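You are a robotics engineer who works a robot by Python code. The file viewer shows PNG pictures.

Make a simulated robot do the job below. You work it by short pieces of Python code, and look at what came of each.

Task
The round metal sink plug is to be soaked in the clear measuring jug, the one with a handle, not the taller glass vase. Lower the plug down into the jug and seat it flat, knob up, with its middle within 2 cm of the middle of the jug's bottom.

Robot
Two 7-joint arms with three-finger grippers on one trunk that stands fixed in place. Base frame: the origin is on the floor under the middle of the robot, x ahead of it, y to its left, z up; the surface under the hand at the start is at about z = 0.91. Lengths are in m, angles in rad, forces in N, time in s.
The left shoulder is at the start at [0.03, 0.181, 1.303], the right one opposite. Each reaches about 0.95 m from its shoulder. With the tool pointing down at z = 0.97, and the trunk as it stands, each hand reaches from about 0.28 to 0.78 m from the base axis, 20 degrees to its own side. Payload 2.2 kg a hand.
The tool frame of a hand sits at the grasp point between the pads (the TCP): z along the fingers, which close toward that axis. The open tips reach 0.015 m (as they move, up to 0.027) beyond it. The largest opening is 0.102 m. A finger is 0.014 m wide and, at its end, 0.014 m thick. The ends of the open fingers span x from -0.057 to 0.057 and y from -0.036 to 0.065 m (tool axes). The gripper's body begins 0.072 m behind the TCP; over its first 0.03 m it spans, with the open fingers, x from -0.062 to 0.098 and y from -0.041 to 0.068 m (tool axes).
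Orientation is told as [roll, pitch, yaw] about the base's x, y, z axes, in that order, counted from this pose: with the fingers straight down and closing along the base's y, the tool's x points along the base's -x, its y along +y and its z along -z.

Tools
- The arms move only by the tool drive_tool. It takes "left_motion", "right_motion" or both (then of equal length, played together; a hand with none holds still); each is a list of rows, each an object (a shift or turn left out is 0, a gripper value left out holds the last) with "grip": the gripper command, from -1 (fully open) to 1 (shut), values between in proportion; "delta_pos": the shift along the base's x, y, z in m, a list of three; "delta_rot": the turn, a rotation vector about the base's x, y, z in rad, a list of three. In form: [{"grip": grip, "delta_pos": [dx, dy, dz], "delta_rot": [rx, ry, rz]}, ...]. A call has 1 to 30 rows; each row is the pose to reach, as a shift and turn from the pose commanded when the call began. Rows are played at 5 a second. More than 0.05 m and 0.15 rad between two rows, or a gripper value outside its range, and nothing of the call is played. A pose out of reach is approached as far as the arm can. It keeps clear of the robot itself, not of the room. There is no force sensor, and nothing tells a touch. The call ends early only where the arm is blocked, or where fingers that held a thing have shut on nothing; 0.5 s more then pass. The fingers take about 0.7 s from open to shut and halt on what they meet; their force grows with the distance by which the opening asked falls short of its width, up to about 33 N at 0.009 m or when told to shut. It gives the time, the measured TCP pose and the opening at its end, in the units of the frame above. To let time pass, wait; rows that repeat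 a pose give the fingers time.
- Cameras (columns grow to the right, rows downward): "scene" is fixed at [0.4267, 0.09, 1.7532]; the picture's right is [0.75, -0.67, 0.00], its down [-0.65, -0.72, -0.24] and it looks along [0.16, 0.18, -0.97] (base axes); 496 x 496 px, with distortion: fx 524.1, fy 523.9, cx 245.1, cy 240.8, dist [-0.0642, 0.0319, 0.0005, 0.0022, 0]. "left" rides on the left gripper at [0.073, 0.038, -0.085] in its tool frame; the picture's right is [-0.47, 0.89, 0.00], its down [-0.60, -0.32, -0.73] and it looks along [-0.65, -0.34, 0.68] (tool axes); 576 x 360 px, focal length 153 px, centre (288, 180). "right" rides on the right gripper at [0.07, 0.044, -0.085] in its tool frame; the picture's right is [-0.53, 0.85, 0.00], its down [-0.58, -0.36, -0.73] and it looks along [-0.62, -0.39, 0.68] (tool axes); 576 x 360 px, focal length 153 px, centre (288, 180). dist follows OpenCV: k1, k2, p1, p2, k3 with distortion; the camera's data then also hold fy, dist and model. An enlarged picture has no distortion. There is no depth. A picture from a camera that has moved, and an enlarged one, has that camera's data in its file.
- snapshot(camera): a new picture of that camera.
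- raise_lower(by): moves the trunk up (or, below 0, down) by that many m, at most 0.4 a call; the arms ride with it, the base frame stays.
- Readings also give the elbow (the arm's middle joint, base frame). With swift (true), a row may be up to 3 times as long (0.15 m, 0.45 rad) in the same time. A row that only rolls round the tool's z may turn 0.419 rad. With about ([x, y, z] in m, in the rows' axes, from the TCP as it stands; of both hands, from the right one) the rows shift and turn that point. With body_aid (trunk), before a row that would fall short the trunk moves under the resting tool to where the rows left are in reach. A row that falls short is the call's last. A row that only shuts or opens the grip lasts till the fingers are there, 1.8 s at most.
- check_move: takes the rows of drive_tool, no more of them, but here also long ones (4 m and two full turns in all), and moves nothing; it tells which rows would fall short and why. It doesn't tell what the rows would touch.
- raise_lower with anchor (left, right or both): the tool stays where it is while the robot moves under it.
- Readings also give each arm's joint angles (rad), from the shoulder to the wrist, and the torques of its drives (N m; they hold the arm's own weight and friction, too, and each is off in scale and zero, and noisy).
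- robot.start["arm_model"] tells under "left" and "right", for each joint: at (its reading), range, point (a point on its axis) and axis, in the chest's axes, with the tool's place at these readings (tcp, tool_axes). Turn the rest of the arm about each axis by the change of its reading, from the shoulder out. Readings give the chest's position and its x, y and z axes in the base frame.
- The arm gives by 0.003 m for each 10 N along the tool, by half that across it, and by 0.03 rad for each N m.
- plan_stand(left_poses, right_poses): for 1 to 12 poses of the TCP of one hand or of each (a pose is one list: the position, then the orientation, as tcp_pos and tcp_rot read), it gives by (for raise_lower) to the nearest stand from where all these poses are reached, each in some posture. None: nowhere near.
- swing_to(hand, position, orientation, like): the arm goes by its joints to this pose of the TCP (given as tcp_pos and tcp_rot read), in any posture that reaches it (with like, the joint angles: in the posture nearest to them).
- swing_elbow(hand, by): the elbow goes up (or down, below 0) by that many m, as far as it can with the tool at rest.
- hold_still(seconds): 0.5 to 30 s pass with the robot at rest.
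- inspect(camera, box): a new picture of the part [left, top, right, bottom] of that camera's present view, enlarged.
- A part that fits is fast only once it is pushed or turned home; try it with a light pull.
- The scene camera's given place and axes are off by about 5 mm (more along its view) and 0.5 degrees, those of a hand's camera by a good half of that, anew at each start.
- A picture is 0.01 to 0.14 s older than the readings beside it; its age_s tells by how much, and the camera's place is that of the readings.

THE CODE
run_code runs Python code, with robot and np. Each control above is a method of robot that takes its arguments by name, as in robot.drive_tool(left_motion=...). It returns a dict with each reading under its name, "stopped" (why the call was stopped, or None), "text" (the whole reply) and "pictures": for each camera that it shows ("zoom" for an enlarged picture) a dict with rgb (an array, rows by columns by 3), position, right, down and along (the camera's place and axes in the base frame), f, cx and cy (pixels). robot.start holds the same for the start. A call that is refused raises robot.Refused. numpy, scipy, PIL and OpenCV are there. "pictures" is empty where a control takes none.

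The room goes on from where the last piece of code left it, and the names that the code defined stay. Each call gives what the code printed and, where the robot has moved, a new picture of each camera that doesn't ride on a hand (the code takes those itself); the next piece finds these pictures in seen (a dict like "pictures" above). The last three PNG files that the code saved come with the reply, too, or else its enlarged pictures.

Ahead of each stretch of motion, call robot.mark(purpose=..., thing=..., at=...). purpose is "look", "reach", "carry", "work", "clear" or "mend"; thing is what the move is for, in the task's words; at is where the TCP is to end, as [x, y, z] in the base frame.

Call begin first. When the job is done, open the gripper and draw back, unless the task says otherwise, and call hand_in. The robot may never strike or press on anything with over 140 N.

Request:
begin()

```text
The code runs in /workdir/runs/start0.
time_s: 0.0
left_tcp_pos: [0.5258, 0.415, 1.1626]
left_tcp_rot: [-0.003, 0.002, -0.001]
left_opening: 0.1
left_joint angles: [0.363, 0.463, 0.059, 1.588, -0.407, 0.941, -0.136]
left_joint torques: [-5.26, -15.28, -12.15, -6.42, -0.06, -0.09, 0.01]
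left_elbow: [0.2256, 0.3614, 1.5689]
right_tcp_pos: [0.5739, -0.0348, 1.1206]
right_tcp_rot: [0.0, 0.001, 0.0]
right_opening: 0.0996
right_joint angles: [-0.278, 0.698, 0.26, 1.422, -0.433, 0.906, 0.571]
right_joint torques: [-8.27, -19.1, -14.19, -4.7, 0.07, 0.27, 0.09]
right_elbow: [0.3163, -0.1833, 1.5383]
trunk travel left (down, up): [-0.387, 0.153]
chest position: [0.005, 0.0015, 1.3021]
chest axes: [[1.0, 0.0, -0.0035], [0.0, 1.0, -0.0013], [0.0035, 0.0013, 1.0]]
at 0 s; pictures: scene
```

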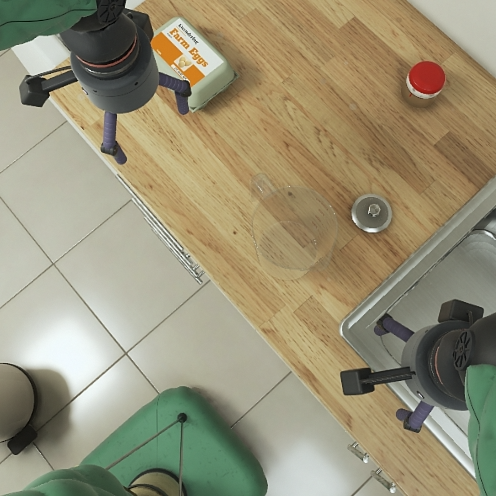

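```python
from PIL import Image
import json
print({k:(v if k not in('pictures',) else '') for k,v in robot.start.items()})
p=robot.start['pictures']['scene']
print({k:v for k,v in p.items() if k!='rgb'})
z=robot.inspect(camera='scene',box=[235,155,405,295])
zp=z['pictures']['zoom']; print({k:v for k,v in zp.items() if k!='rgb'}, zp['rgb'].shape)
Image.fromarray(zp['rgb']).save('z0.png')
L=robot.snapshot(camera='left')['pictures']['left'];R=robot.snapshot(camera='right')['pictures']['right']
for n,q in(('L',L),('R',R)):
    Image.fromarray(q['rgb']).resize((1152,720),Image.LANCZOS).save(n+'0.png');print({k:v for k,v in q.items() if k!='rgb'})
```

```text
{'stopped': None, 'text': 'time_s: 0.0\nleft_tcp_pos: [0.5258, 0.415, 1.1626]\nleft_tcp_rot: [-0.003, 0.002, -0.001]\nleft_opening: 0.1\nleft_joint angles: [0.363, 0.463, 0.059, 1.588, -0.407, 0.941, -0.136]\nleft_joint torques: [-5.26, -15.28, -12.15, -6.42, -0.06, -0.09, 0.01]\nleft_elbow: [0.2256, 0.3614, 1.5689]\nright_tcp_pos: [0.5739, -0.0348, 1.1206]\nright_tcp_rot: [0.0, 0.001, 0.0]\nright_opening: 0.0996\nright_joint angles: [-0.278, 0.698, 0.26, 1.422, -0.433, 0.906, 0.571]\nright_joint torques: [-8.27, -19.1, -14.19, -4.7, 0.07, 0.27, 0.09]\nright_elbow: [0.3163, -0.1833, 1.5383]\ntrunk travel left (down, up): [-0.387, 0.153]\nchest position: [0.005, 0.0015, 1.3021]\nchest axes: [[1.0, 0.0, -0.0035], [0.0, 1.0, -0.0013], [0.0035, 0.0013, 1.0]]', 'time_s': 0.0, 'left_tcp_pos': [0.5258, 0.415, 1.1626], 'left_tcp_rot': [-0.003, 0.002, -0.001], 'left_opening': 0.1, 'left_joint angles': [0.363, 0.463, 0.059, 1.588, -0.407, 0.941, -0.136], 'left_joint torques': [-5.26, -15.28, -12.15, -6.42, -0.06, -0.09, 0.01], 'left_elbow': [0.2256, 0.3614, 1.5689], 'right_tcp_pos': [0.5739, -0.0348, 1.1206], 'right_tcp_rot': [0.0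, 0.001, 0.0], 'right_opening': 0.0996, 'right_joint angles': [-0.278, 0.698, 0.26, 1.422, -0.433, 0.906, 0.571], 'right_joint torques': [-8.27, -19.1, -14.19, -4.7, 0.07, 0.27, 0.09], 'right_elbow': [0.3163, -0.1833, 1.5383], 'trunk travel left (down, up)': [-0.387, 0.153], 'chest position': [0.005, 0.0015, 1.3021], 'chest axes': [[1.0, 0.0, -0.0035], [0.0, 1.0, -0.0013], [0.0035, 0.0013, 1.0]], 'pictures': '', 'arm_model': {'left': {'at': [0.36268, 0.46321, 0.05934, 1.58808, -0.40719, 0.94073, -0.13596], 'range': [[-2.25147, 2.25147], [-1.46608, 2.05949], [-0.45379, 1.65806], [0.03491, 2.56563], [-2.86234, 2.86234], [-2.00713, 2.00713], [-3.00197, 3.00197]], 'point': [[0.026, 0.1224, -0.1558], [0.0254, 0.1796, 0.0017], [0.1031, 0.2647, 0.1492], [0.2209, 0.3558, 0.2689], [0.3279, 0.3857, 0.2326], [0.5169, 0.4116, 0.0953], [0.5173, 0.4117, 0.0253]], 'axis': [[-0.0033, 0.3417, 0.9398], [-0.3537, 0.8786, -0.3207], [-0.3537, 0.8786, -0.3207], [-0.3537, 0.8786, -0.3207], [-0.804, -0.1104, 0.5843], [-0.1355, 0.9908, 0.0008], [-0.006, -0.0016, 1.0]], 'slides': [False, False, False, False, False, False, False], 'tcp': [0.5183, 0.412, -0.1332], 'tool_axes': [[-1.0, 0.0001, -0.006], [0.0, 1.0, 0.0016], [0.006, 0.0016, -1.0]]}, 'right': {'at': [-0.27663, 0.69743, 0.2597, 1.42279, -0.43302, 0.90583, 0.57055], 'range': [[-2.25147, 2.25147], [-1.46608, 2.05949], [-0.45379, 1.65806], [0.03491, 2.56563], [-2.86234, 2.86234], [-2.00713, 2.00713], [-3.00197, 3.00197]], 'point': [[0.026, -0.1253, -0.1561], [0.0254, -0.1829, 0.0012], [0.1406, -0.2014, 0.1476], [0.3086, -0.183, 0.2367], [0.4086, -0.1378, 0.1963], [0.5651, -0.0377, 0.0524], [0.5656, -0.0376, -0.0176]], 'axis': [[0.0033, 0.3441, -0.9389], [-0.2743, 0.9032, 0.33], [-0.2743, 0.9032, 0.33], [-0.2743, 0.9032, 0.33], [0.6661, 0.426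, -0.6123], [-0.54, 0.8417, -0.0018], [0.006, 0.0017, -1.0]], 'slides': [False, False, False, False, False, False, False], 'tcp': [0.5665, -0.0373, -0.1761], 'tool_axes': [[-1.0, 0.0001, -0.006], [0.0001, 1.0, 0.0017], [0.006, 0.0017, -1.0]]}}}
{'position': array([0.4267, 0.09  , 1.7532]), 'right': array([ 0.7464, -0.6655,  0.    ]), 'down': array([-0.6462, -0.7248, -0.2389]), 'along': array([ 0.159 ,  0.1784, -0.971 ]), 'f': 524.1, 'cx': 245.1, 'cy': 240.8, 'fy': 523.9, 'dist': array([-0.0642,  0.0319,  0.0005,  0.0022,  0.    ]), 'model': 'radial', 'age_s': 0.069}
{'position': array([0.4267, 0.09  , 1.7532]), 'right': array([ 0.7464, -0.6655,  0.    ]), 'down': array([-0.6462, -0.7248, -0.2389]), 'along': array([ 0.159 ,  0.1784, -0.971 ]), 'f': 1521.3, 'cx': 29.3, 'cy': 294.2, 'age_s': 0.069} (496, 496, 3)
{'position': array([0.4546, 0.4543, 1.2473]), 'right': array([ 0.4646,  0.8855, -0.0024]), 'down': array([ 0.6049, -0.3153,  0.7311]), 'along': array([ 0.6467, -0.3412, -0.6821]), 'f': 152.6, 'cx': 288.0, 'cy': 180.0, 'age_s': 0.035}
{'position': array([0.5034, 0.0092, 1.204 ]), 'right': array([5.346e-01, 8.451e-01, 1.000e-04]), 'down': array([ 0.5766, -0.3648,  0.7311]), 'along': array([ 0.6178, -0.3909, -0.6823]), 'f': 152.6, 'cx': 288.0, 'cy': 180.0, 'age_s': 0.044}
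at 0 s; pictures: z0.png, L0.png, R0.png
```

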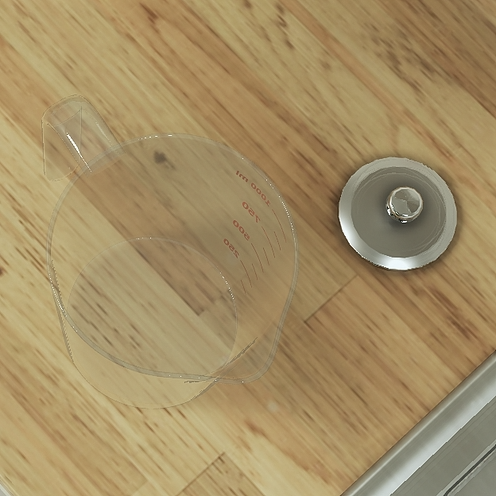

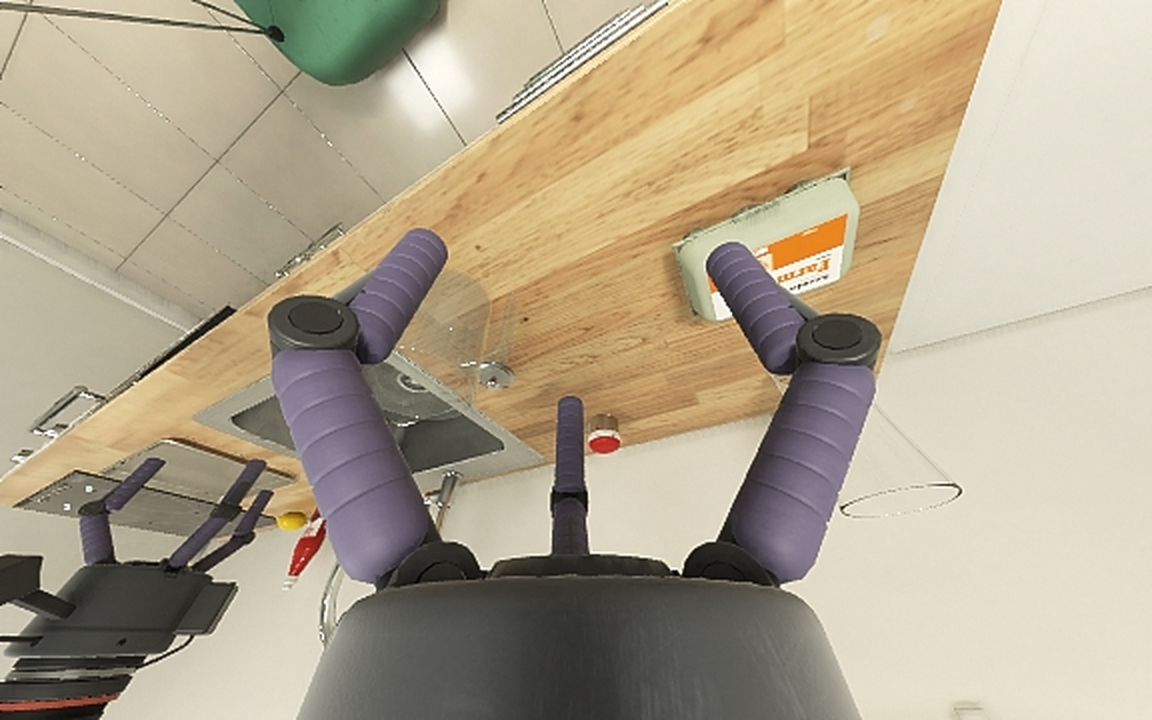

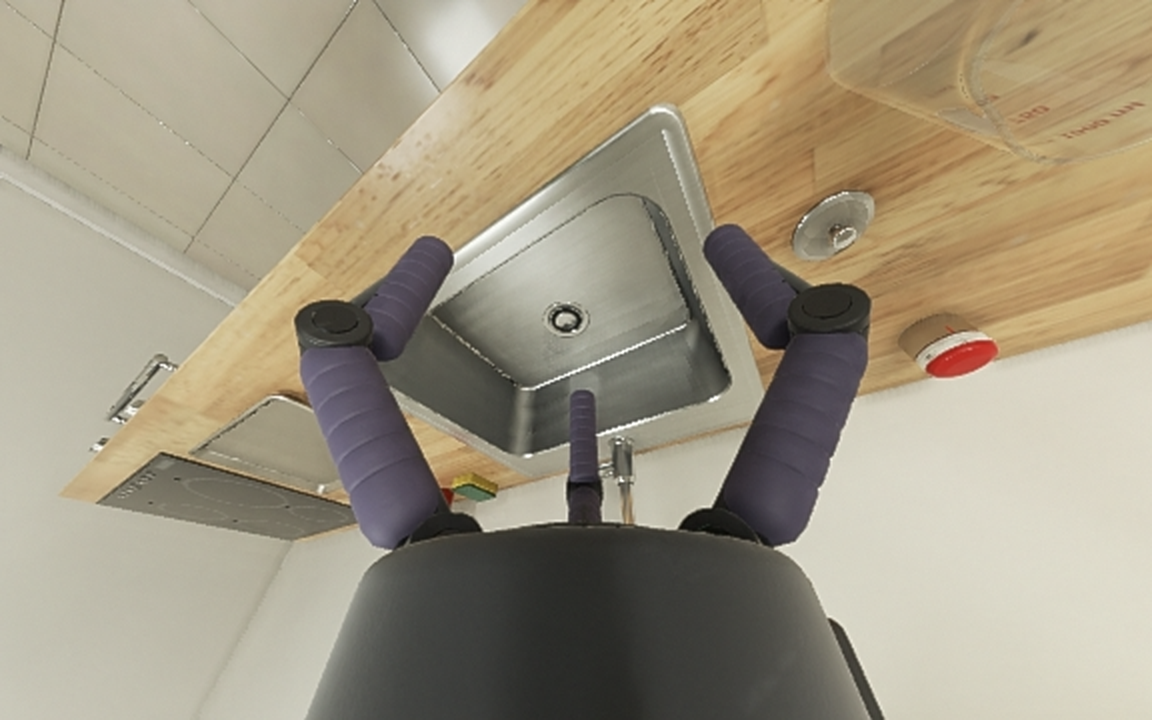

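```python
import cv2
def zoom(cam,box,name,scale=2):
    q=robot.inspect(camera=cam,box=box)['pictures']['zoom']
    im=Image.fromarray(q['rgb']); im=im.resize((im.width*scale,im.height*scale),Image.LANCZOS); im.save(name+'.png')
    print(name,q['rgb'].shape,{k:v for k,v in q.items() if k!='rgb'})
    return q
zs=zoom('scene',[245,165,355,285],'zs')
zr=zoom('right',[380,0,576,140],'zr')
zl=zoom('left',[170,110,280,230],'zl')
```

```text
zs (496, 496, 3) {'position': array([0.4267, 0.09  , 1.7532]), 'right': array([ 0.7464, -0.6655,  0.    ]), 'down': array([-0.6462, -0.7248, -0.2389]), 'along': array([ 0.159 ,  0.1784, -0.971 ]), 'f': 2160.1, 'cx': 21.0, 'cy': 313.4, 'age_s': 0.069}
zr (360, 576, 3) {'position': array([0.5034, 0.0092, 1.204 ]), 'right': array([5.346e-01, 8.451e-01, 1.000e-04]), 'down': array([ 0.5766, -0.3648,  0.7311]), 'along': array([ 0.6178, -0.3909, -0.6823]), 'f': 392.4, 'cx': -164.6, 'cy': 462.9, 'age_s': 0.044}
zl (360, 576, 3) {'position': array([0.4546, 0.4543, 1.2473]), 'right': array([ 0.4646,  0.8855, -0.0024]), 'down': array([ 0.6049, -0.3153,  0.7311]), 'along': array([ 0.6467, -0.3412, -0.6821]), 'f': 457.8, 'cx': 477.0, 'cy': 210.0, 'age_s': 0.035}
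at 0 s; pictures: zs.png, zr.png, zl.png
```

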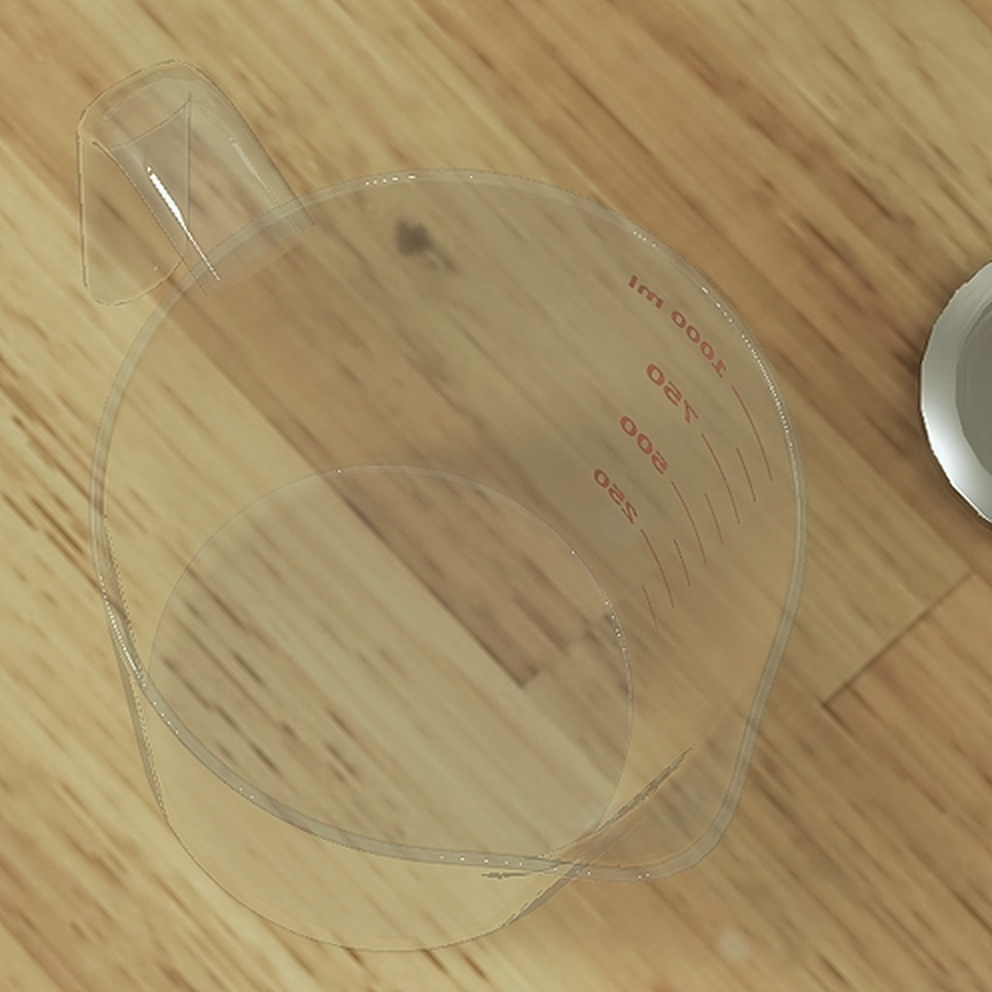

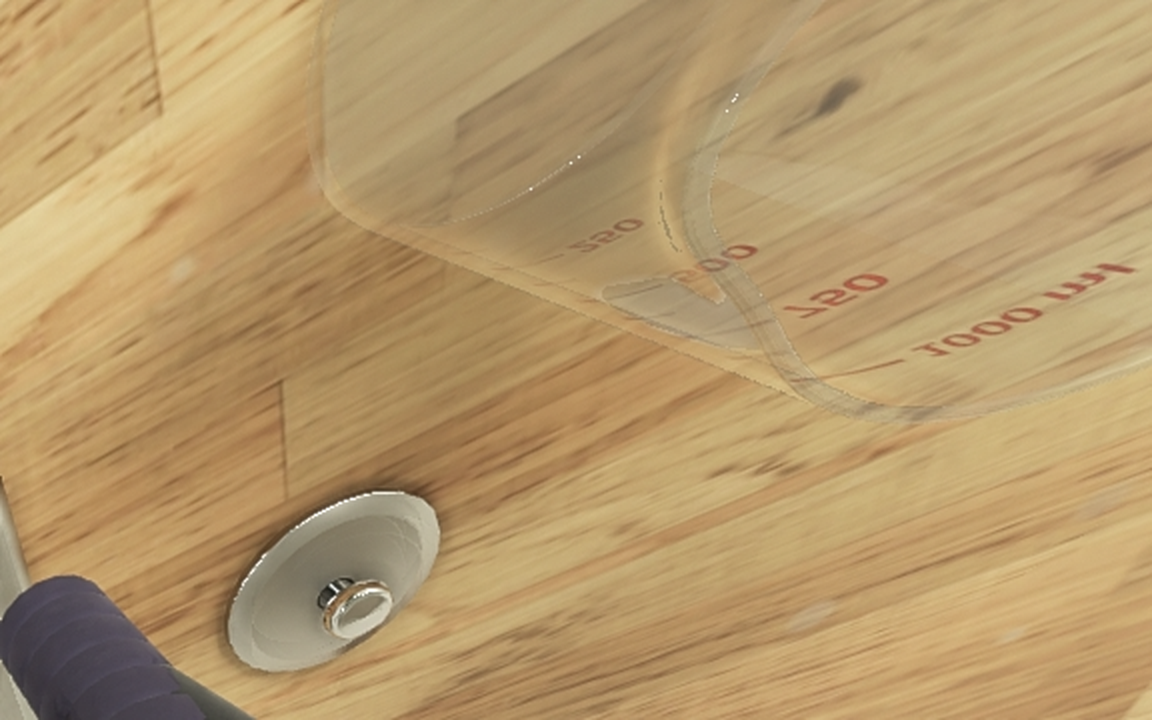

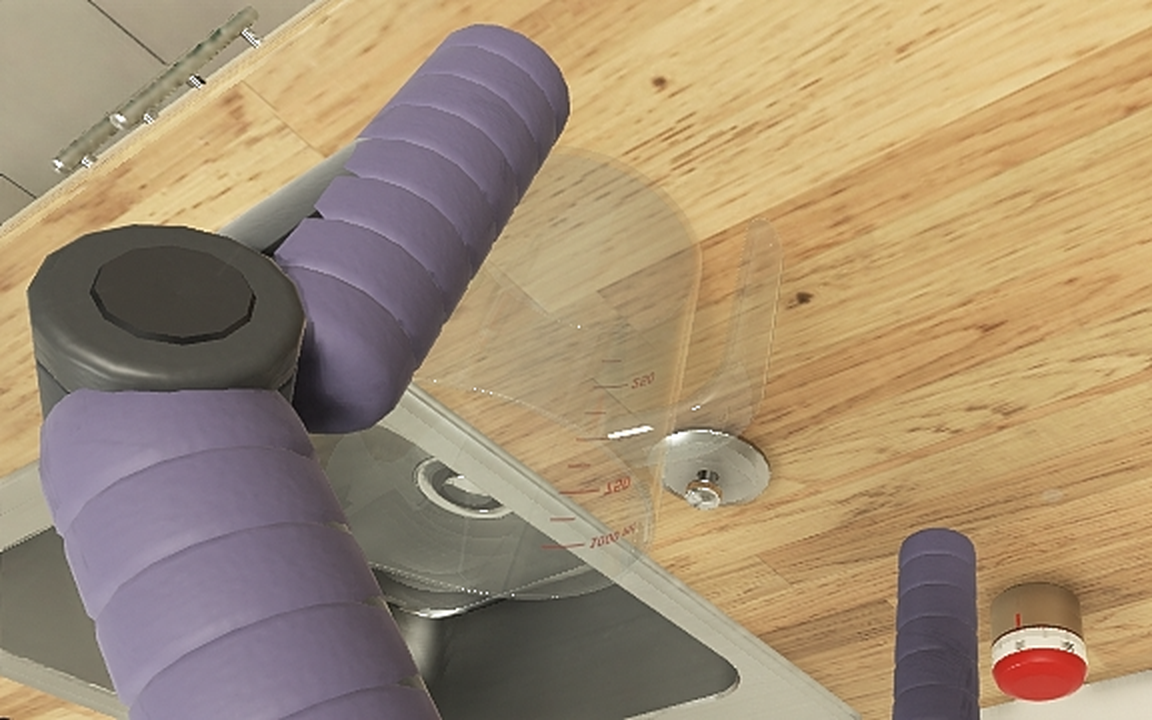

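```python
def ray(q,u,v,s=2):
    u=(u+0.5)/s-0.5; v=(v+0.5)/s-0.5
    d=q['along']+q['right']*(u-q['cx'])/q['f']+q['down']*(v-q['cy'])/q.get('fy',q['f'])
    return np.array(q['position']),d/np.linalg.norm(d)
def onz(q,u,v,z,s=2):
    o,d=ray(q,u,v,s); return o+d*(z-o[2])/d[2]
def tri(*rs):
    A=np.zeros((3,3));b=np.zeros(3)
    for o,d in rs:
        M=np.eye(3)-np.outer(d,d);A+=M;b+=M@o
    x=np.linalg.solve(A,b)
    return x.round(4),[round(float(np.linalg.norm(np.cross(x-o,d))),4) for o,d in rs]
def proj(q,P,s=2):
    P=np.atleast_2d(P)-q['position']; zc=P@q['along']
    u=q['cx']+q['f']*(P@q['right'])/zc; v=q['cy']+q.get('fy',q['f'])*(P@q['down'])/zc
    return np.stack([(u+.5)*s-.5,(v+.5)*s-.5],1)
print('knot',tri(ray(zs,412,238),ray(zr,840,95)))
print('spot',tri(ray(zs,733,945),ray(zr,182,268)))
print('corner',tri(ray(zs,822,708),ray(zr,281,380)))
print('l of ml',tri(ray(zs,633,281),ray(zr,1120,268)))
print('1000 line end',tri(ray(zs,732,386),ray(zr,903,361)))
print('250 line end',tri(ray(zs,641,529),ray(zr,562,256)))
print('knob top',tri(ray(zp,405,202,1),ray(zr,362,612),ray(zl,704,497)))
print('plug centre',tri(ray(zp,398,213,1),ray(zr,335,582),ray(zl,710,468)))
zq=zoom('scene',[340,180,410,250],'zq')
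zr2=zoom('right',[385,85,450,140],'zr2')
zl2=zoom('left',[228,175,264,200],'zl2')
```

```text
knot (array([0.6689, 0.2568, 0.9152]), [0.0061, 0.0061])
spot (array([0.6143, 0.1081, 0.9231]), [0.0065, 0.0065])
corner (array([0.6623, 0.1318, 0.9165]), [0.0067, 0.0067])
l of ml (array([0.6578, 0.2028, 1.0328]), [0.006, 0.006])
1000 line end (array([0.6578, 0.1778, 1.0321]), [0.0061, 0.0061])
250 line end (array([0.6512, 0.1778, 0.9511]), [0.0061, 0.0061])
knob top (array([0.7478, 0.1439, 0.9319]), [0.008, 0.0067, 0.0027])
plug centre (array([0.7468, 0.1443, 0.9123]), [0.0096, 0.008, 0.003])
zq (496, 496, 3) {'position': array([0.4267, 0.09  , 1.7532]), 'right': array([ 0.7464, -0.6655,  0.    ]), 'down': array([-0.6462, -0.7248, -0.2389]), 'along': array([ 0.159 ,  0.1784, -0.971 ]), 'f': 3675.1, 'cx': -666.2, 'cy': 430.1, 'age_s': 0.069}
zr2 (360, 576, 3) {'position': array([0.5034, 0.0092, 1.204 ]), 'right': array([5.346e-01, 8.451e-01, 1.000e-04]), 'down': array([ 0.5766, -0.3648,  0.7311]), 'along': array([ 0.6178, -0.3909, -0.6823]), 'f': 998.8, 'cx': -559.6, 'cy': 621.8, 'age_s': 0.044}
zl2 (360, 576, 3) {'position': array([0.4546, 0.4543, 1.2473]), 'right': array([ 0.4646,  0.8855, -0.0024]), 'down': array([ 0.6049, -0.3153,  0.7311]), 'along': array([ 0.6467, -0.3412, -0.6821]), 'f': 2197.3, 'cx': 892.8, 'cy': 72.0, 'age_s': 0.035}
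at 0 s; pictures: zq.png, zr2.png, zl2.png
```

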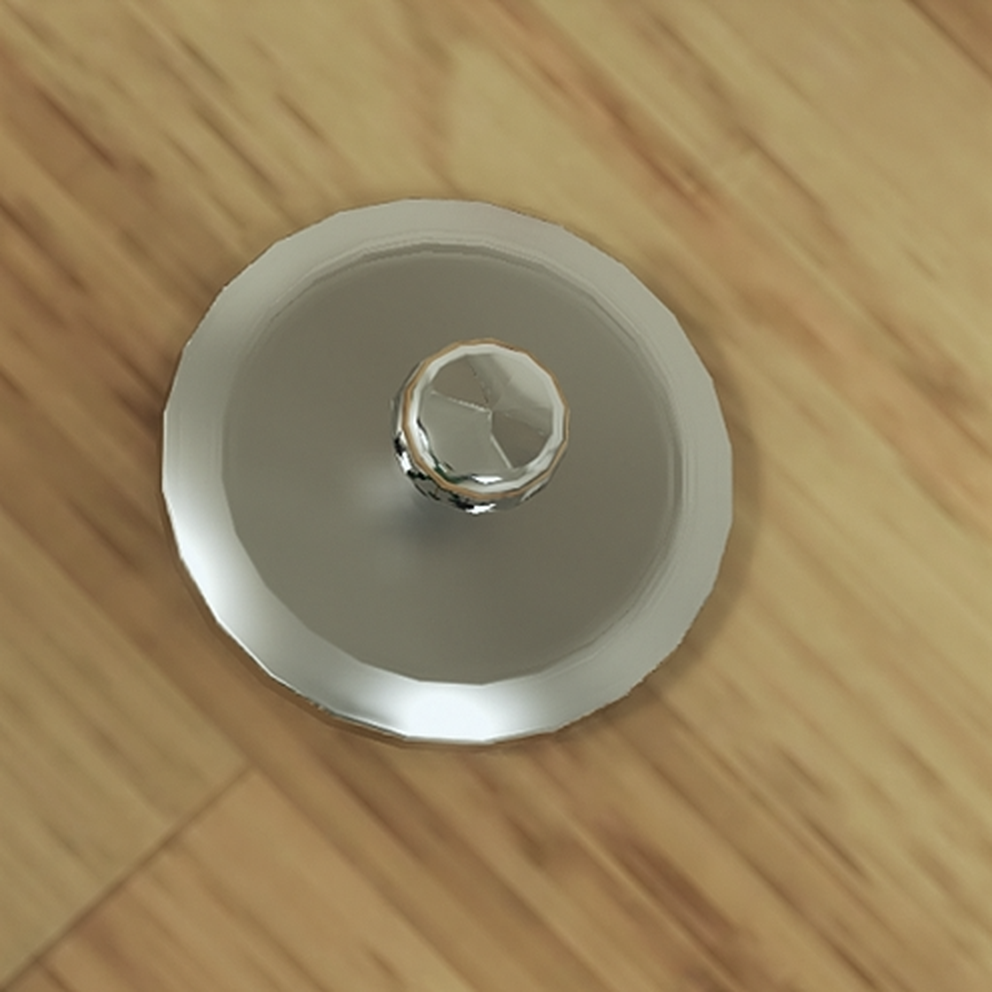

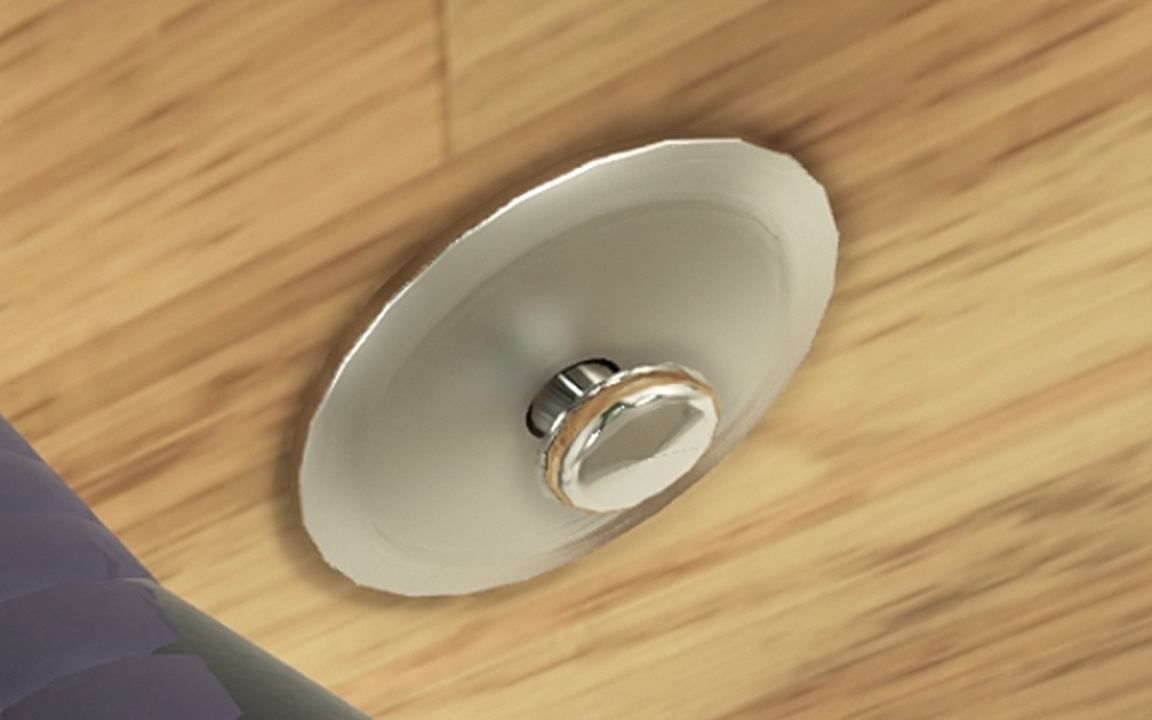

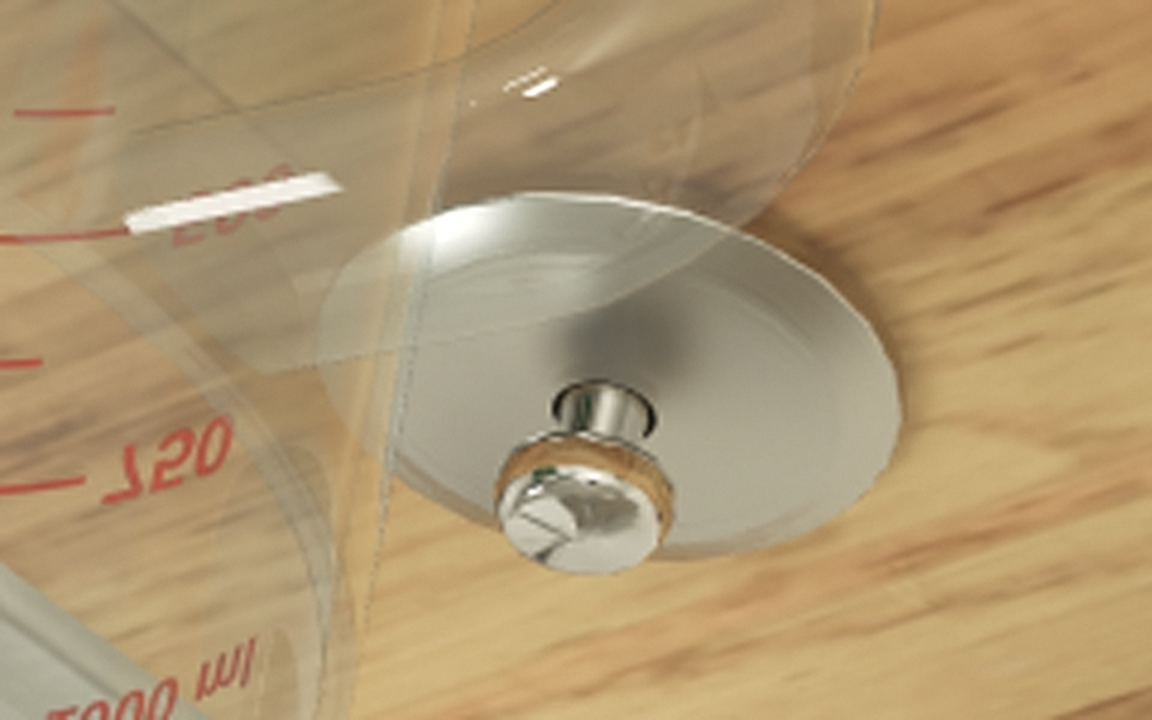

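```python
g1=zoom('left',[0,215,150,360],'g1')
g2=zoom('scene',[330,285,496,451],'g2')
g3=zoom('scene',[10,0,200,190],'g3')
```

```text
g1 (360, 576, 3) {'position': array([0.4546, 0.4543, 1.2473]), 'right': array([ 0.4646,  0.8855, -0.0024]), 'down': array([ 0.6049, -0.3153,  0.7311]), 'along': array([ 0.6467, -0.3412, -0.6821]), 'f': 378.8, 'cx': 715.0, 'cy': -86.9, 'age_s': 0.035}
g2 (496, 496, 3) {'position': array([0.4267, 0.09  , 1.7532]), 'right': array([ 0.7464, -0.6655,  0.    ]), 'down': array([-0.6462, -0.7248, -0.2389]), 'along': array([ 0.159 ,  0.1784, -0.971 ]), 'f': 1528.9, 'cx': -248.1, 'cy': -128.9, 'age_s': 0.069}
g3 (496, 496, 3) {'position': array([0.4267, 0.09  , 1.7532]), 'right': array([ 0.7464, -0.6655,  0.    ]), 'down': array([-0.6462, -0.7248, -0.2389]), 'along': array([ 0.159 ,  0.1784, -0.971 ]), 'f': 1324.2, 'cx': 610.1, 'cy': 624.2, 'age_s': 0.069}
at 0 s; pictures: g1.png, g2.png, g3.png
```

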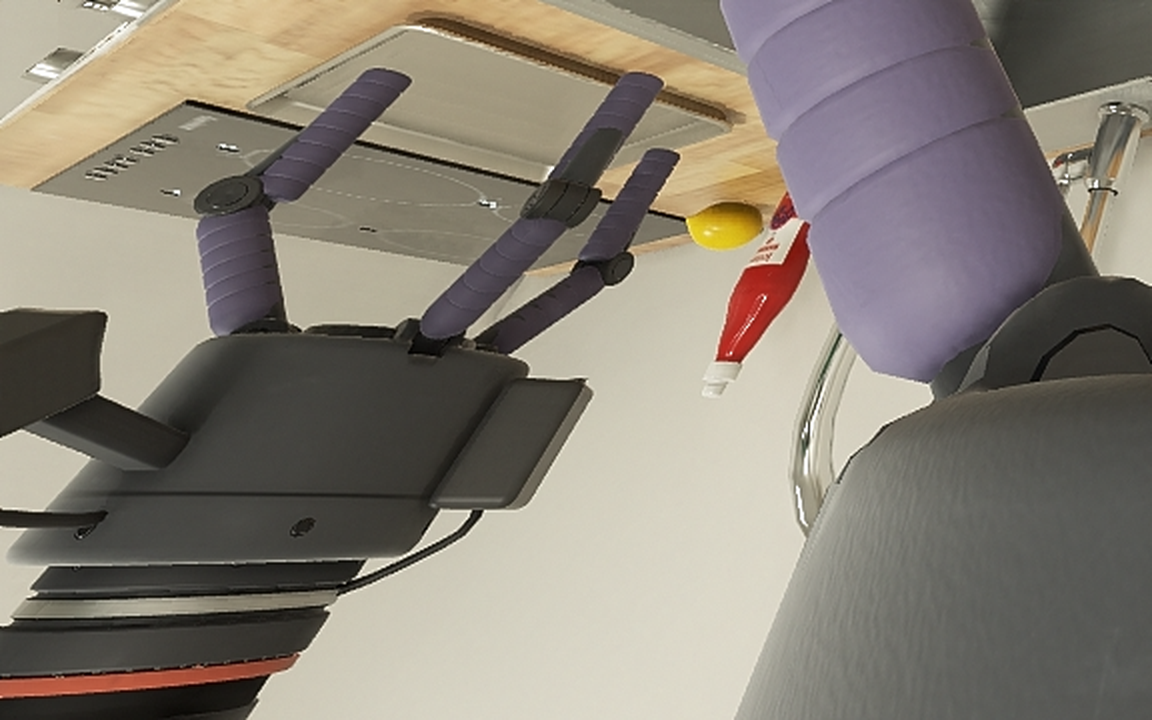

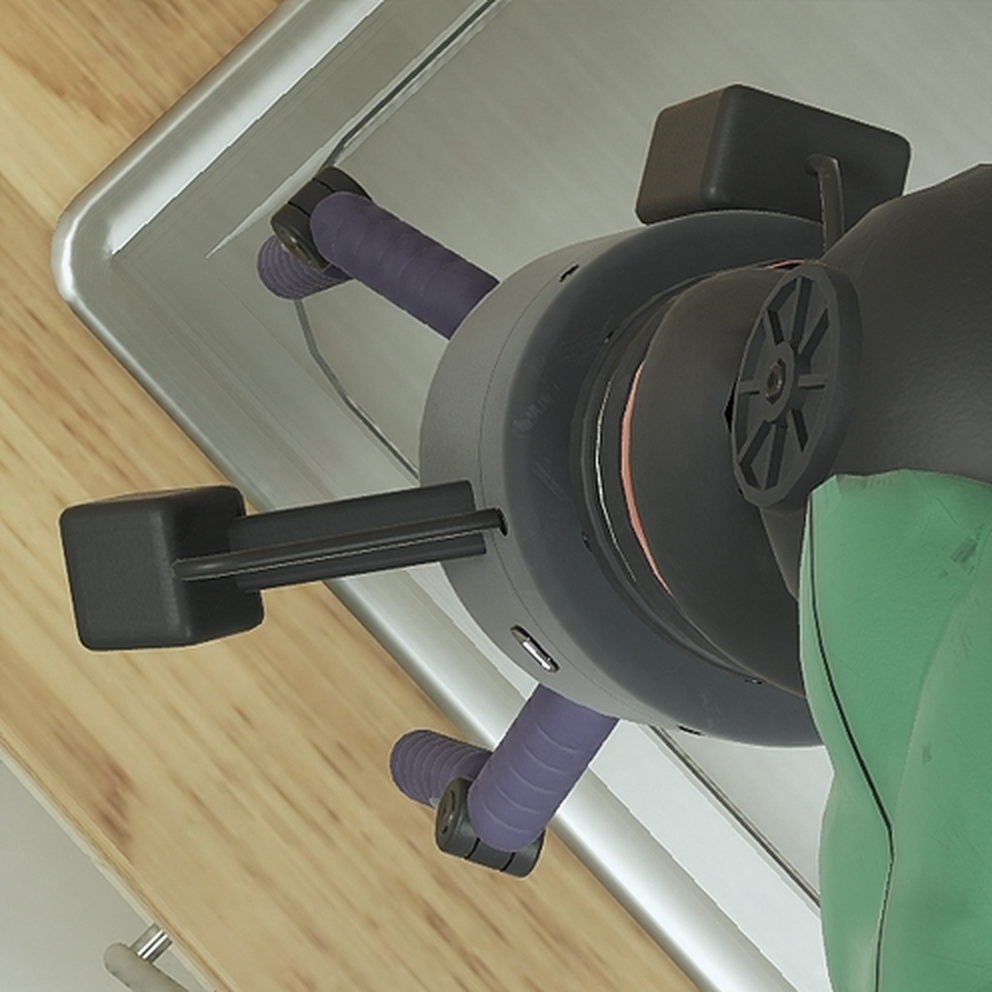

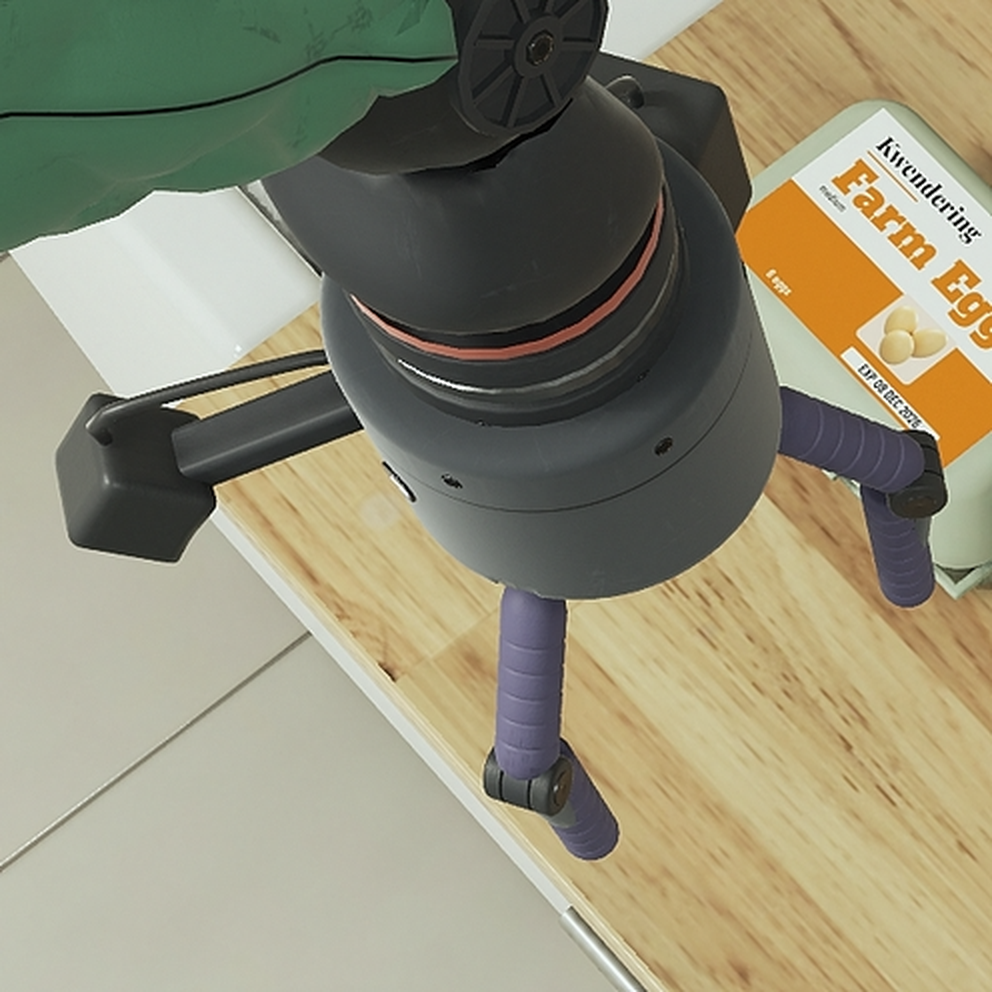

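```python
def grab(cam,box):
    return robot.inspect(camera=cam,box=box)['pictures']['zoom']
def ortho(qs,z,x0=0.48,x1=0.95,y0=0.0,y1=0.55,res=0.0005):
    xs=np.arange(x0,x1,res); ys=np.arange(y0,y1,res)
    X,Y=np.meshgrid(xs,ys,indexing='ij'); P=np.stack([X.ravel(),Y.ravel(),np.full(X.size,z)],1)
    out=np.zeros(X.shape+(3,),np.uint8)
    for q in qs:
        uv=proj(q,P,1).astype(np.float32); front=((P-q['position'])@q['along']>0.01).reshape(X.shape)
        u=uv[:,0].reshape(X.shape); v=uv[:,1].reshape(X.shape)
        h,w=q['rgb'].shape[:2]
        m=front&(u>=0)&(v>=0)&(u<=w-1)&(v<=h-1)
        im=cv2.remap(q['rgb'],u,v,cv2.INTER_LINEAR)
        out[m]=im[m]
    return out
S_t=[grab('scene',[x,y,x+170,y+170]) for x in (90,210,326) for y in (0,150,300)]
R_t=[grab('right',[x,y,x+176,y+110]) for x in (240,400) for y in (0,100)]
L_t=[grab('left',[x,y,x+144,y+90]) for x in (150,280) for y in (20,100,170)]
oS,oR,oL=[ortho(t,0.91) for t in (S_t,R_t,L_t)]
for n,o in (('oS',oS),('oR',oR),('oL',oL)): Image.fromarray(o[::-1,::-1]).save(n+'.png')
```

```text
at 0 s; pictures: oS.png, oR.png, oL.png
```

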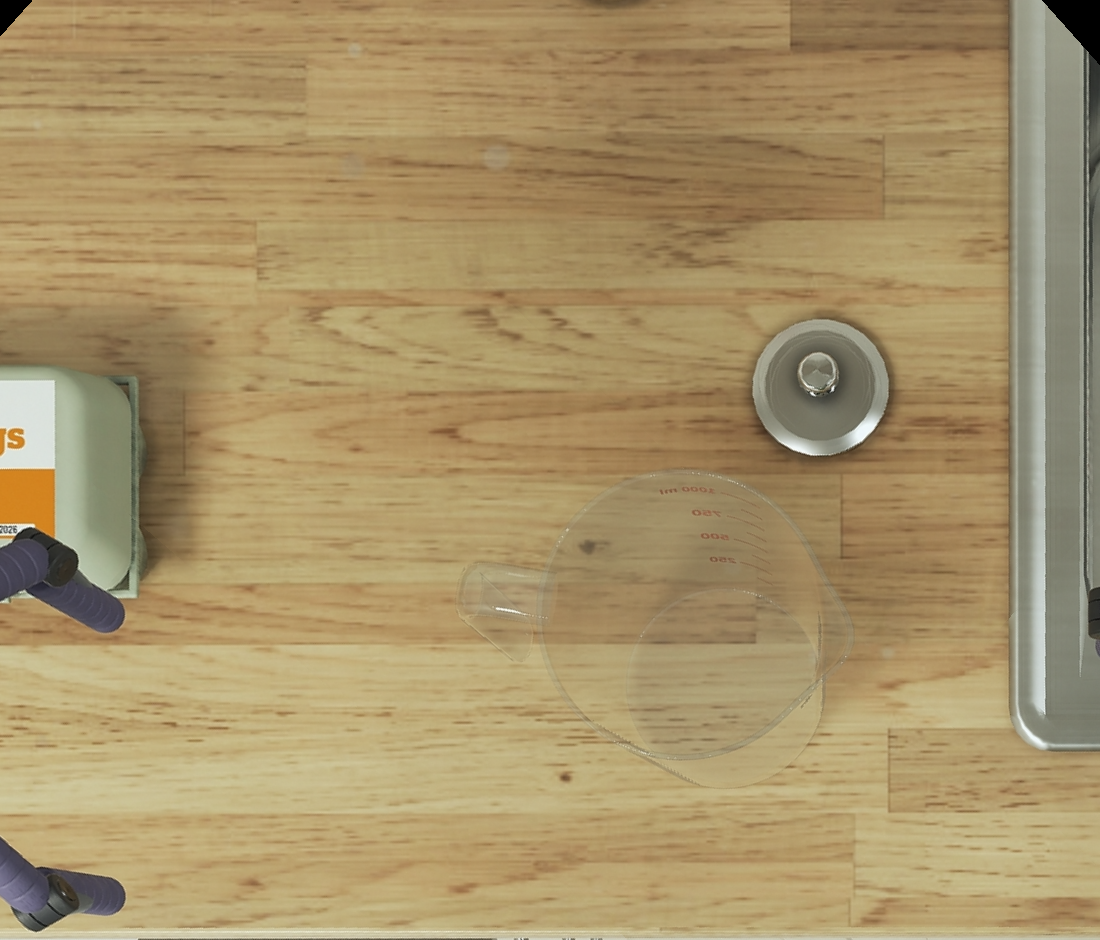

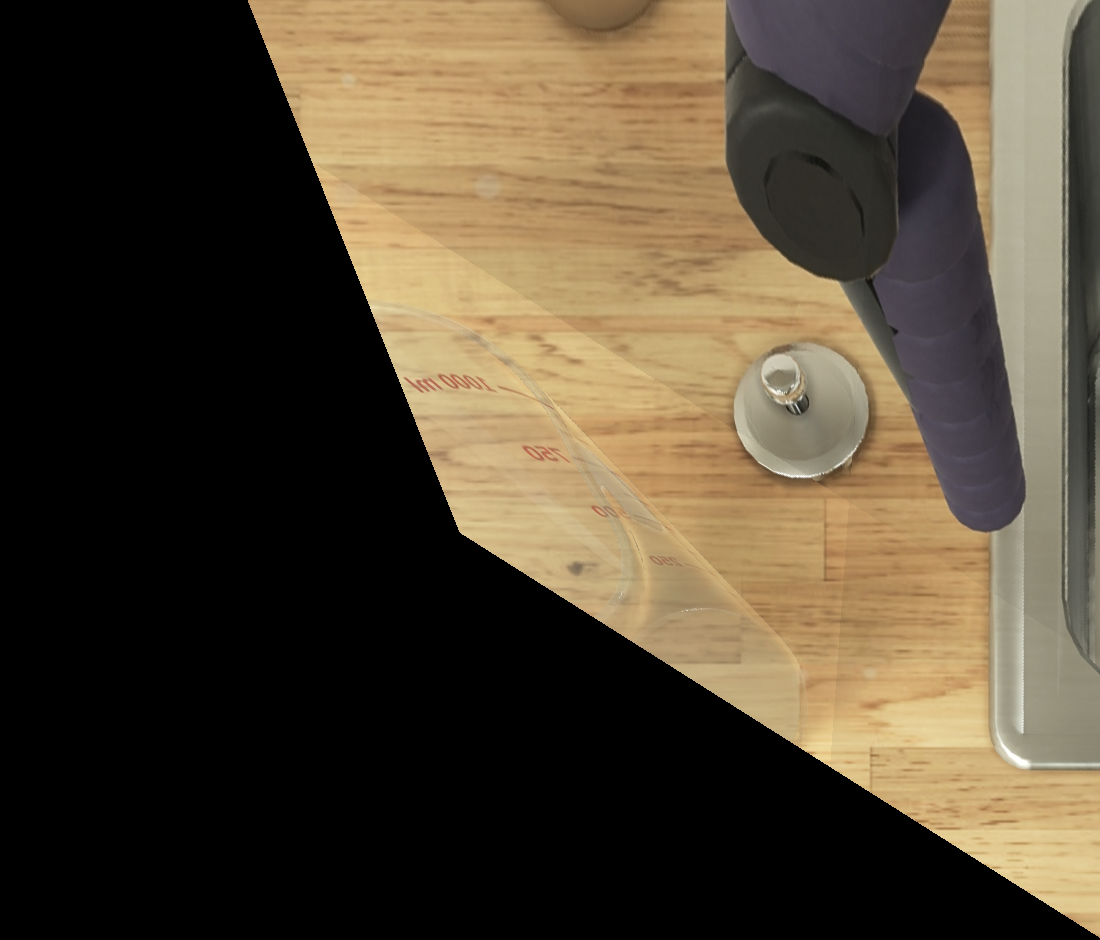

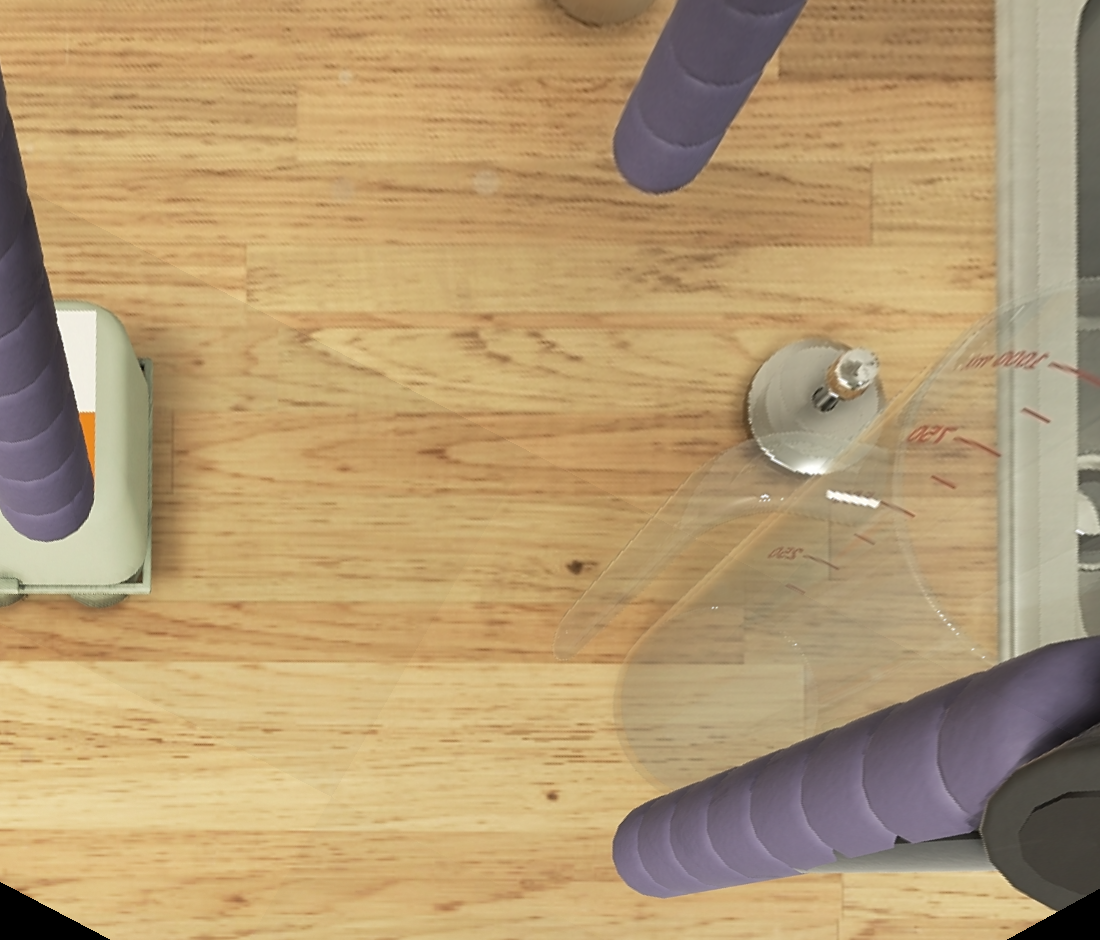

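```python
from scipy.optimize import least_squares
from scipy.spatial.transform import Rotation as Rot
def hp(o):
    g=cv2.cvtColor(o,cv2.COLOR_RGB2GRAY).astype(np.float32)
    return cv2.GaussianBlur(g,(0,0),1.5)-cv2.GaussianBlur(g,(0,0),8)
def match(oA,oB,x0=0.48,y0=0.0,res=0.0005,z=0.91,h=35,sr=45,thr=0.75,step=50):
    a,b=hp(oA),hp(oB); out=[]
    def wood(p):
        p=p.astype(int); return ((p[...,0]-p[...,2])>35).mean()>0.98
    for i in range(h+sr,a.shape[0]-h-sr,step):
        for j in range(h+sr,a.shape[1]-h-sr,step):
            if not wood(oA[i-h:i+h,j-h:j+h]): continue
            r=cv2.matchTemplate(b[i-h-sr:i+h+sr,j-h-sr:j+h+sr],a[i-h:i+h,j-h:j+h],cv2.TM_CCOEFF_NORMED)
            _,m,_,(dj,di)=cv2.minMaxLoc(r)
            if m<thr or min(di,dj)==0 or max(di,dj)==2*sr: continue
            if not wood(oB[i+di-sr-h:i+di-sr+h,j+dj-sr-h:j+dj-sr+h]): continue
            si=(r[di-1,dj]-r[di+1,dj])/(2*(r[di-1,dj]-2*m+r[di+1,dj])); sj=(r[di,dj-1]-r[di,dj+1])/(2*(r[di,dj-1]-2*m+r[di,dj+1]))
            out.append(([x0+i*res,y0+j*res,z],[x0+(i+di+si-sr)*res,y0+(j+dj+sj-sr)*res,z]))
    return np.array(out)
M={('S','R'):match(oS,oR),('S','L'):match(oS,oL),('R','L'):match(oR,oL)}
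print({k:len(v) for k,v in M.items()})
C0={'S':zs['position'],'R':zr['position'],'L':zl['position']}
idx={'S':0,'R':6,'L':12}
def hit(n,P,x):
    i=idx[n]; d=Rot.from_rotvec(x[i+3:i+6]).apply(P-C0[n]); o=C0[n]+x[i:i+3]
    return (o+d*((x[18]-o[2])/d[:,2])[:,None])[:,:2]
sig=np.array([.004,.004,.007]+[.006]*3+([.002]*3+[.004]*3)*2)
def res(x):
    r=[((hit(a,m[:,0],x)-hit(b,m[:,1],x))/0.0005).ravel() for (a,b),m in M.items()]
    return np.concatenate(r+[x[:18]/sig,[(x[18]-.91)/.004]])
x=np.zeros(19);x[18]=.91
s=least_squares(res,x,loss='soft_l1',x_scale=.003); X=s.x
print(X.round(4)); print(np.median(abs(s.fun[:-19]))*.0005)
print(np.sqrt(np.diag(np.linalg.inv(s.jac.T@s.jac))).round(4))
def fix(q,n):
    i=idx[n]; Rr=Rot.from_rotvec(X[i+3:i+6]); q=dict(q); q['position']=q['position']+X[i:i+3]
    for k in('right','down','along'): q[k]=Rr.apply(q[k])
    return q
ZS,ZR,ZL,ZQ,ZR2,ZL2,G1,G2,G3=fix(zs,'S'),fix(zr,'R'),fix(zl,'L'),fix(zq,'S'),fix(zr2,'R'),fix(zl2,'L'),fix(g1,'L'),fix(g2,'S'),fix(g3,'S')
print('1000 line end',tri(ray(ZS,732,386),ray(ZR,903,361),ray(ZL,584,545)))
print('250 line end',tri(ray(ZS,641,529),ray(ZR,562,256),ray(ZL,627,385)))
print('knob top',tri(ray(ZQ,489,411),ray(ZR2,642,452),ray(ZL2,580,523)))
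print('stem base',tri(ray(ZR2,578,400),ray(ZL2,604,412)))
def fitc(obs,x0):
    def r(p):
        return np.array([np.linalg.norm(onz(q,u,v,p[2])[:2]-p[:2])-p[3] for q,pts in obs for u,v in pts])
    s=least_squares(r,x0); return s.x.round(4),np.abs(s.fun).max().round(4)
print('disc',fitc([(ZQ,[(163,480),(420,199),(733,490),(490,742),(255,260),(680,320),(270,680),(690,630)]),(ZR2,[(300,490),(410,596),(838,240),(740,140),(455,242),(570,570),(800,360)]),(ZL2,[(550,191),(902,420),(318,320),(760,545),(420,485)])],[.75,.14,.915,.033]))
print('knob',fitc([(ZQ,[(485,338),(571,415),(402,420),(480,502),(425,362),(548,475)]),(ZR2,[(720,415),(550,465),(600,514),(660,373),(590,403)]),(ZL2,[(496,500),(676,515),(580,448)])],[.75,.14,.93,.01]))
print('rim',fitc([(ZS,[(91,510),(130,350),(430,168),(600,205),(740,310),(805,490),(135,690),(235,800)]),(ZR,[(900,421),(1000,412),(1140,372),(840,413)]),(ZL,[(600,593),(550,598),(640,568),(470,388)])],[.6,.19,1.05,.06]))
for z in(.91,.913,.916):
    P=np.array([onz(ZS,u,v,z) for u,v in [(150,660),(200,545),(340,470),(440,471),(573,552),(620,635),(633,710),(605,820)]])
    s_=least_squares(lambda p:np.linalg.norm(P[:,:2]-p[:2],axis=1)-p[2],[.6,.19,.05]);print('bottom',z,s_.x.round(4))
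```

```text
{('S', 'R'): 59, ('S', 'L'): 197, ('R', 'L'): 40}
[-2.000e-03  3.900e-03 -5.600e-03  8.000e-03  5.600e-03 -3.800e-03
  4.000e-04 -2.000e-04  3.800e-03 -7.000e-04 -6.000e-04 -1.100e-03
  1.000e-04 -5.000e-04 -2.100e-03  4.000e-03 -7.500e-03  2.900e-03
  9.102e-01]
5.780585684400652e-05
[0.0018 0.0021 0.0042 0.0018 0.0016 0.0028 0.0015 0.0018 0.0025 0.0012
 0.0013 0.0028 0.0015 0.0019 0.0024 0.0006 0.0009 0.0028 0.0027]
1000 line end (array([0.6555, 0.1828, 1.0321]), [0.0, 0.0001, 0.0001])
250 line end (array([0.65  , 0.1842, 0.9472]), [0.0003, 0.0002, 0.0002])
knob top (array([0.7454, 0.1483, 0.9351]), [0.0001, 0.0001, 0.0001])
stem base (array([0.7451, 0.1485, 0.9191]), [0.0002, 0.0002])
disc (array([0.7454, 0.1482, 0.9142, 0.0338]), np.float64(0.0016))
knob (array([0.7456, 0.1482, 0.9322, 0.0101]), np.float64(0.0008))
rim (array([0.598 , 0.1963, 1.0559, 0.0599]), np.float64(0.0018))
bottom 0.91 [0.5988 0.1969 0.0485]
bottom 0.913 [0.5982 0.1965 0.0483]
bottom 0.916 [0.5976 0.1961 0.0482]
at 0 s; pictures: none, as the robot has not moved
```

```python
T0=np.array(robot.start['right_tcp_pos'])
def rel(t): return (t[0]-T0).round(4),t[1]
print('box outer +y top',rel(tri(ray(G2,735,88),ray(G1,515,507))))
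print('box outer +y bottom',rel(tri(ray(G2,665,108),ray(G1,584,381))))
print('box inner +y bottom',rel(tri(ray(G2,637,215),ray(G1,515,378))))
print('screw',rel(tri(ray(G2,570,272),ray(G1,302,526))))
print('cable',rel(tri(ray(G2,503,520),ray(G1,100,517))))
print('tip +y',rel(tri(ray(G2,290,268),ray(G1,643,78))))
print('tip -x',rel(tri(ray(G2,420,762),ray(G1,388,75))))
h1=fix(zoom('left',[0,268,56,308],'h1'),'L')
h2=fix(zoom('left',[0,268,128,348],'h2'),'L')
h3=fix(zoom('scene',[335,345,425,415],'h3'),'S')
```

```text
box outer +y top (array([0.0454, 0.0453, 0.1178]), [0.0013, 0.0013])
box outer +y bottom (array([0.045, 0.045, 0.083]), [0.0004, 0.0004])
box inner +y bottom (array([0.0278, 0.0355, 0.0832]), [0.0001, 0.0001])
screw (array([-0.0003,  0.0432,  0.123 ]), [0.0004, 0.0004])
cable (array([-0.0361,  0.0231,  0.1209]), [0.0003, 0.0003])
tip +y (array([-0.0019,  0.0592, -0.0139]), [0.0003, 0.0003])
tip -x (array([-0.0524, -0.0261, -0.013 ]), [0.0005, 0.0005])
h1 (360, 576, 3) {'position': array([0.4546, 0.4543, 1.2473]), 'right': array([ 0.4646,  0.8855, -0.0024]), 'down': array([ 0.6049, -0.3153,  0.7311]), 'along': array([ 0.6467, -0.3412, -0.6821]), 'f': 1373.3, 'cx': 2592.0, 'cy': -792.0, 'age_s': 0.035}
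h2 (360, 576, 3) {'position': array([0.4546, 0.4543, 1.2473]), 'right': array([ 0.4646,  0.8855, -0.0024]), 'down': array([ 0.6049, -0.3153,  0.7311]), 'along': array([ 0.6467, -0.3412, -0.6821]), 'f': 686.7, 'cx': 1296.0, 'cy': -396.0, 'age_s': 0.035}
h3 (496, 496, 3) {'position': array([0.4267, 0.09  , 1.7532]), 'right': array([ 0.7464, -0.6655,  0.    ]), 'down': array([-0.6462, -0.7248, -0.2389]), 'along': array([ 0.159 ,  0.1784, -0.971 ]), 'f': 2837.7, 'cx': -487.8, 'cy': -512.1, 'age_s': 0.069}
at 0 s; pictures: h1.png, h2.png, h3.png
```

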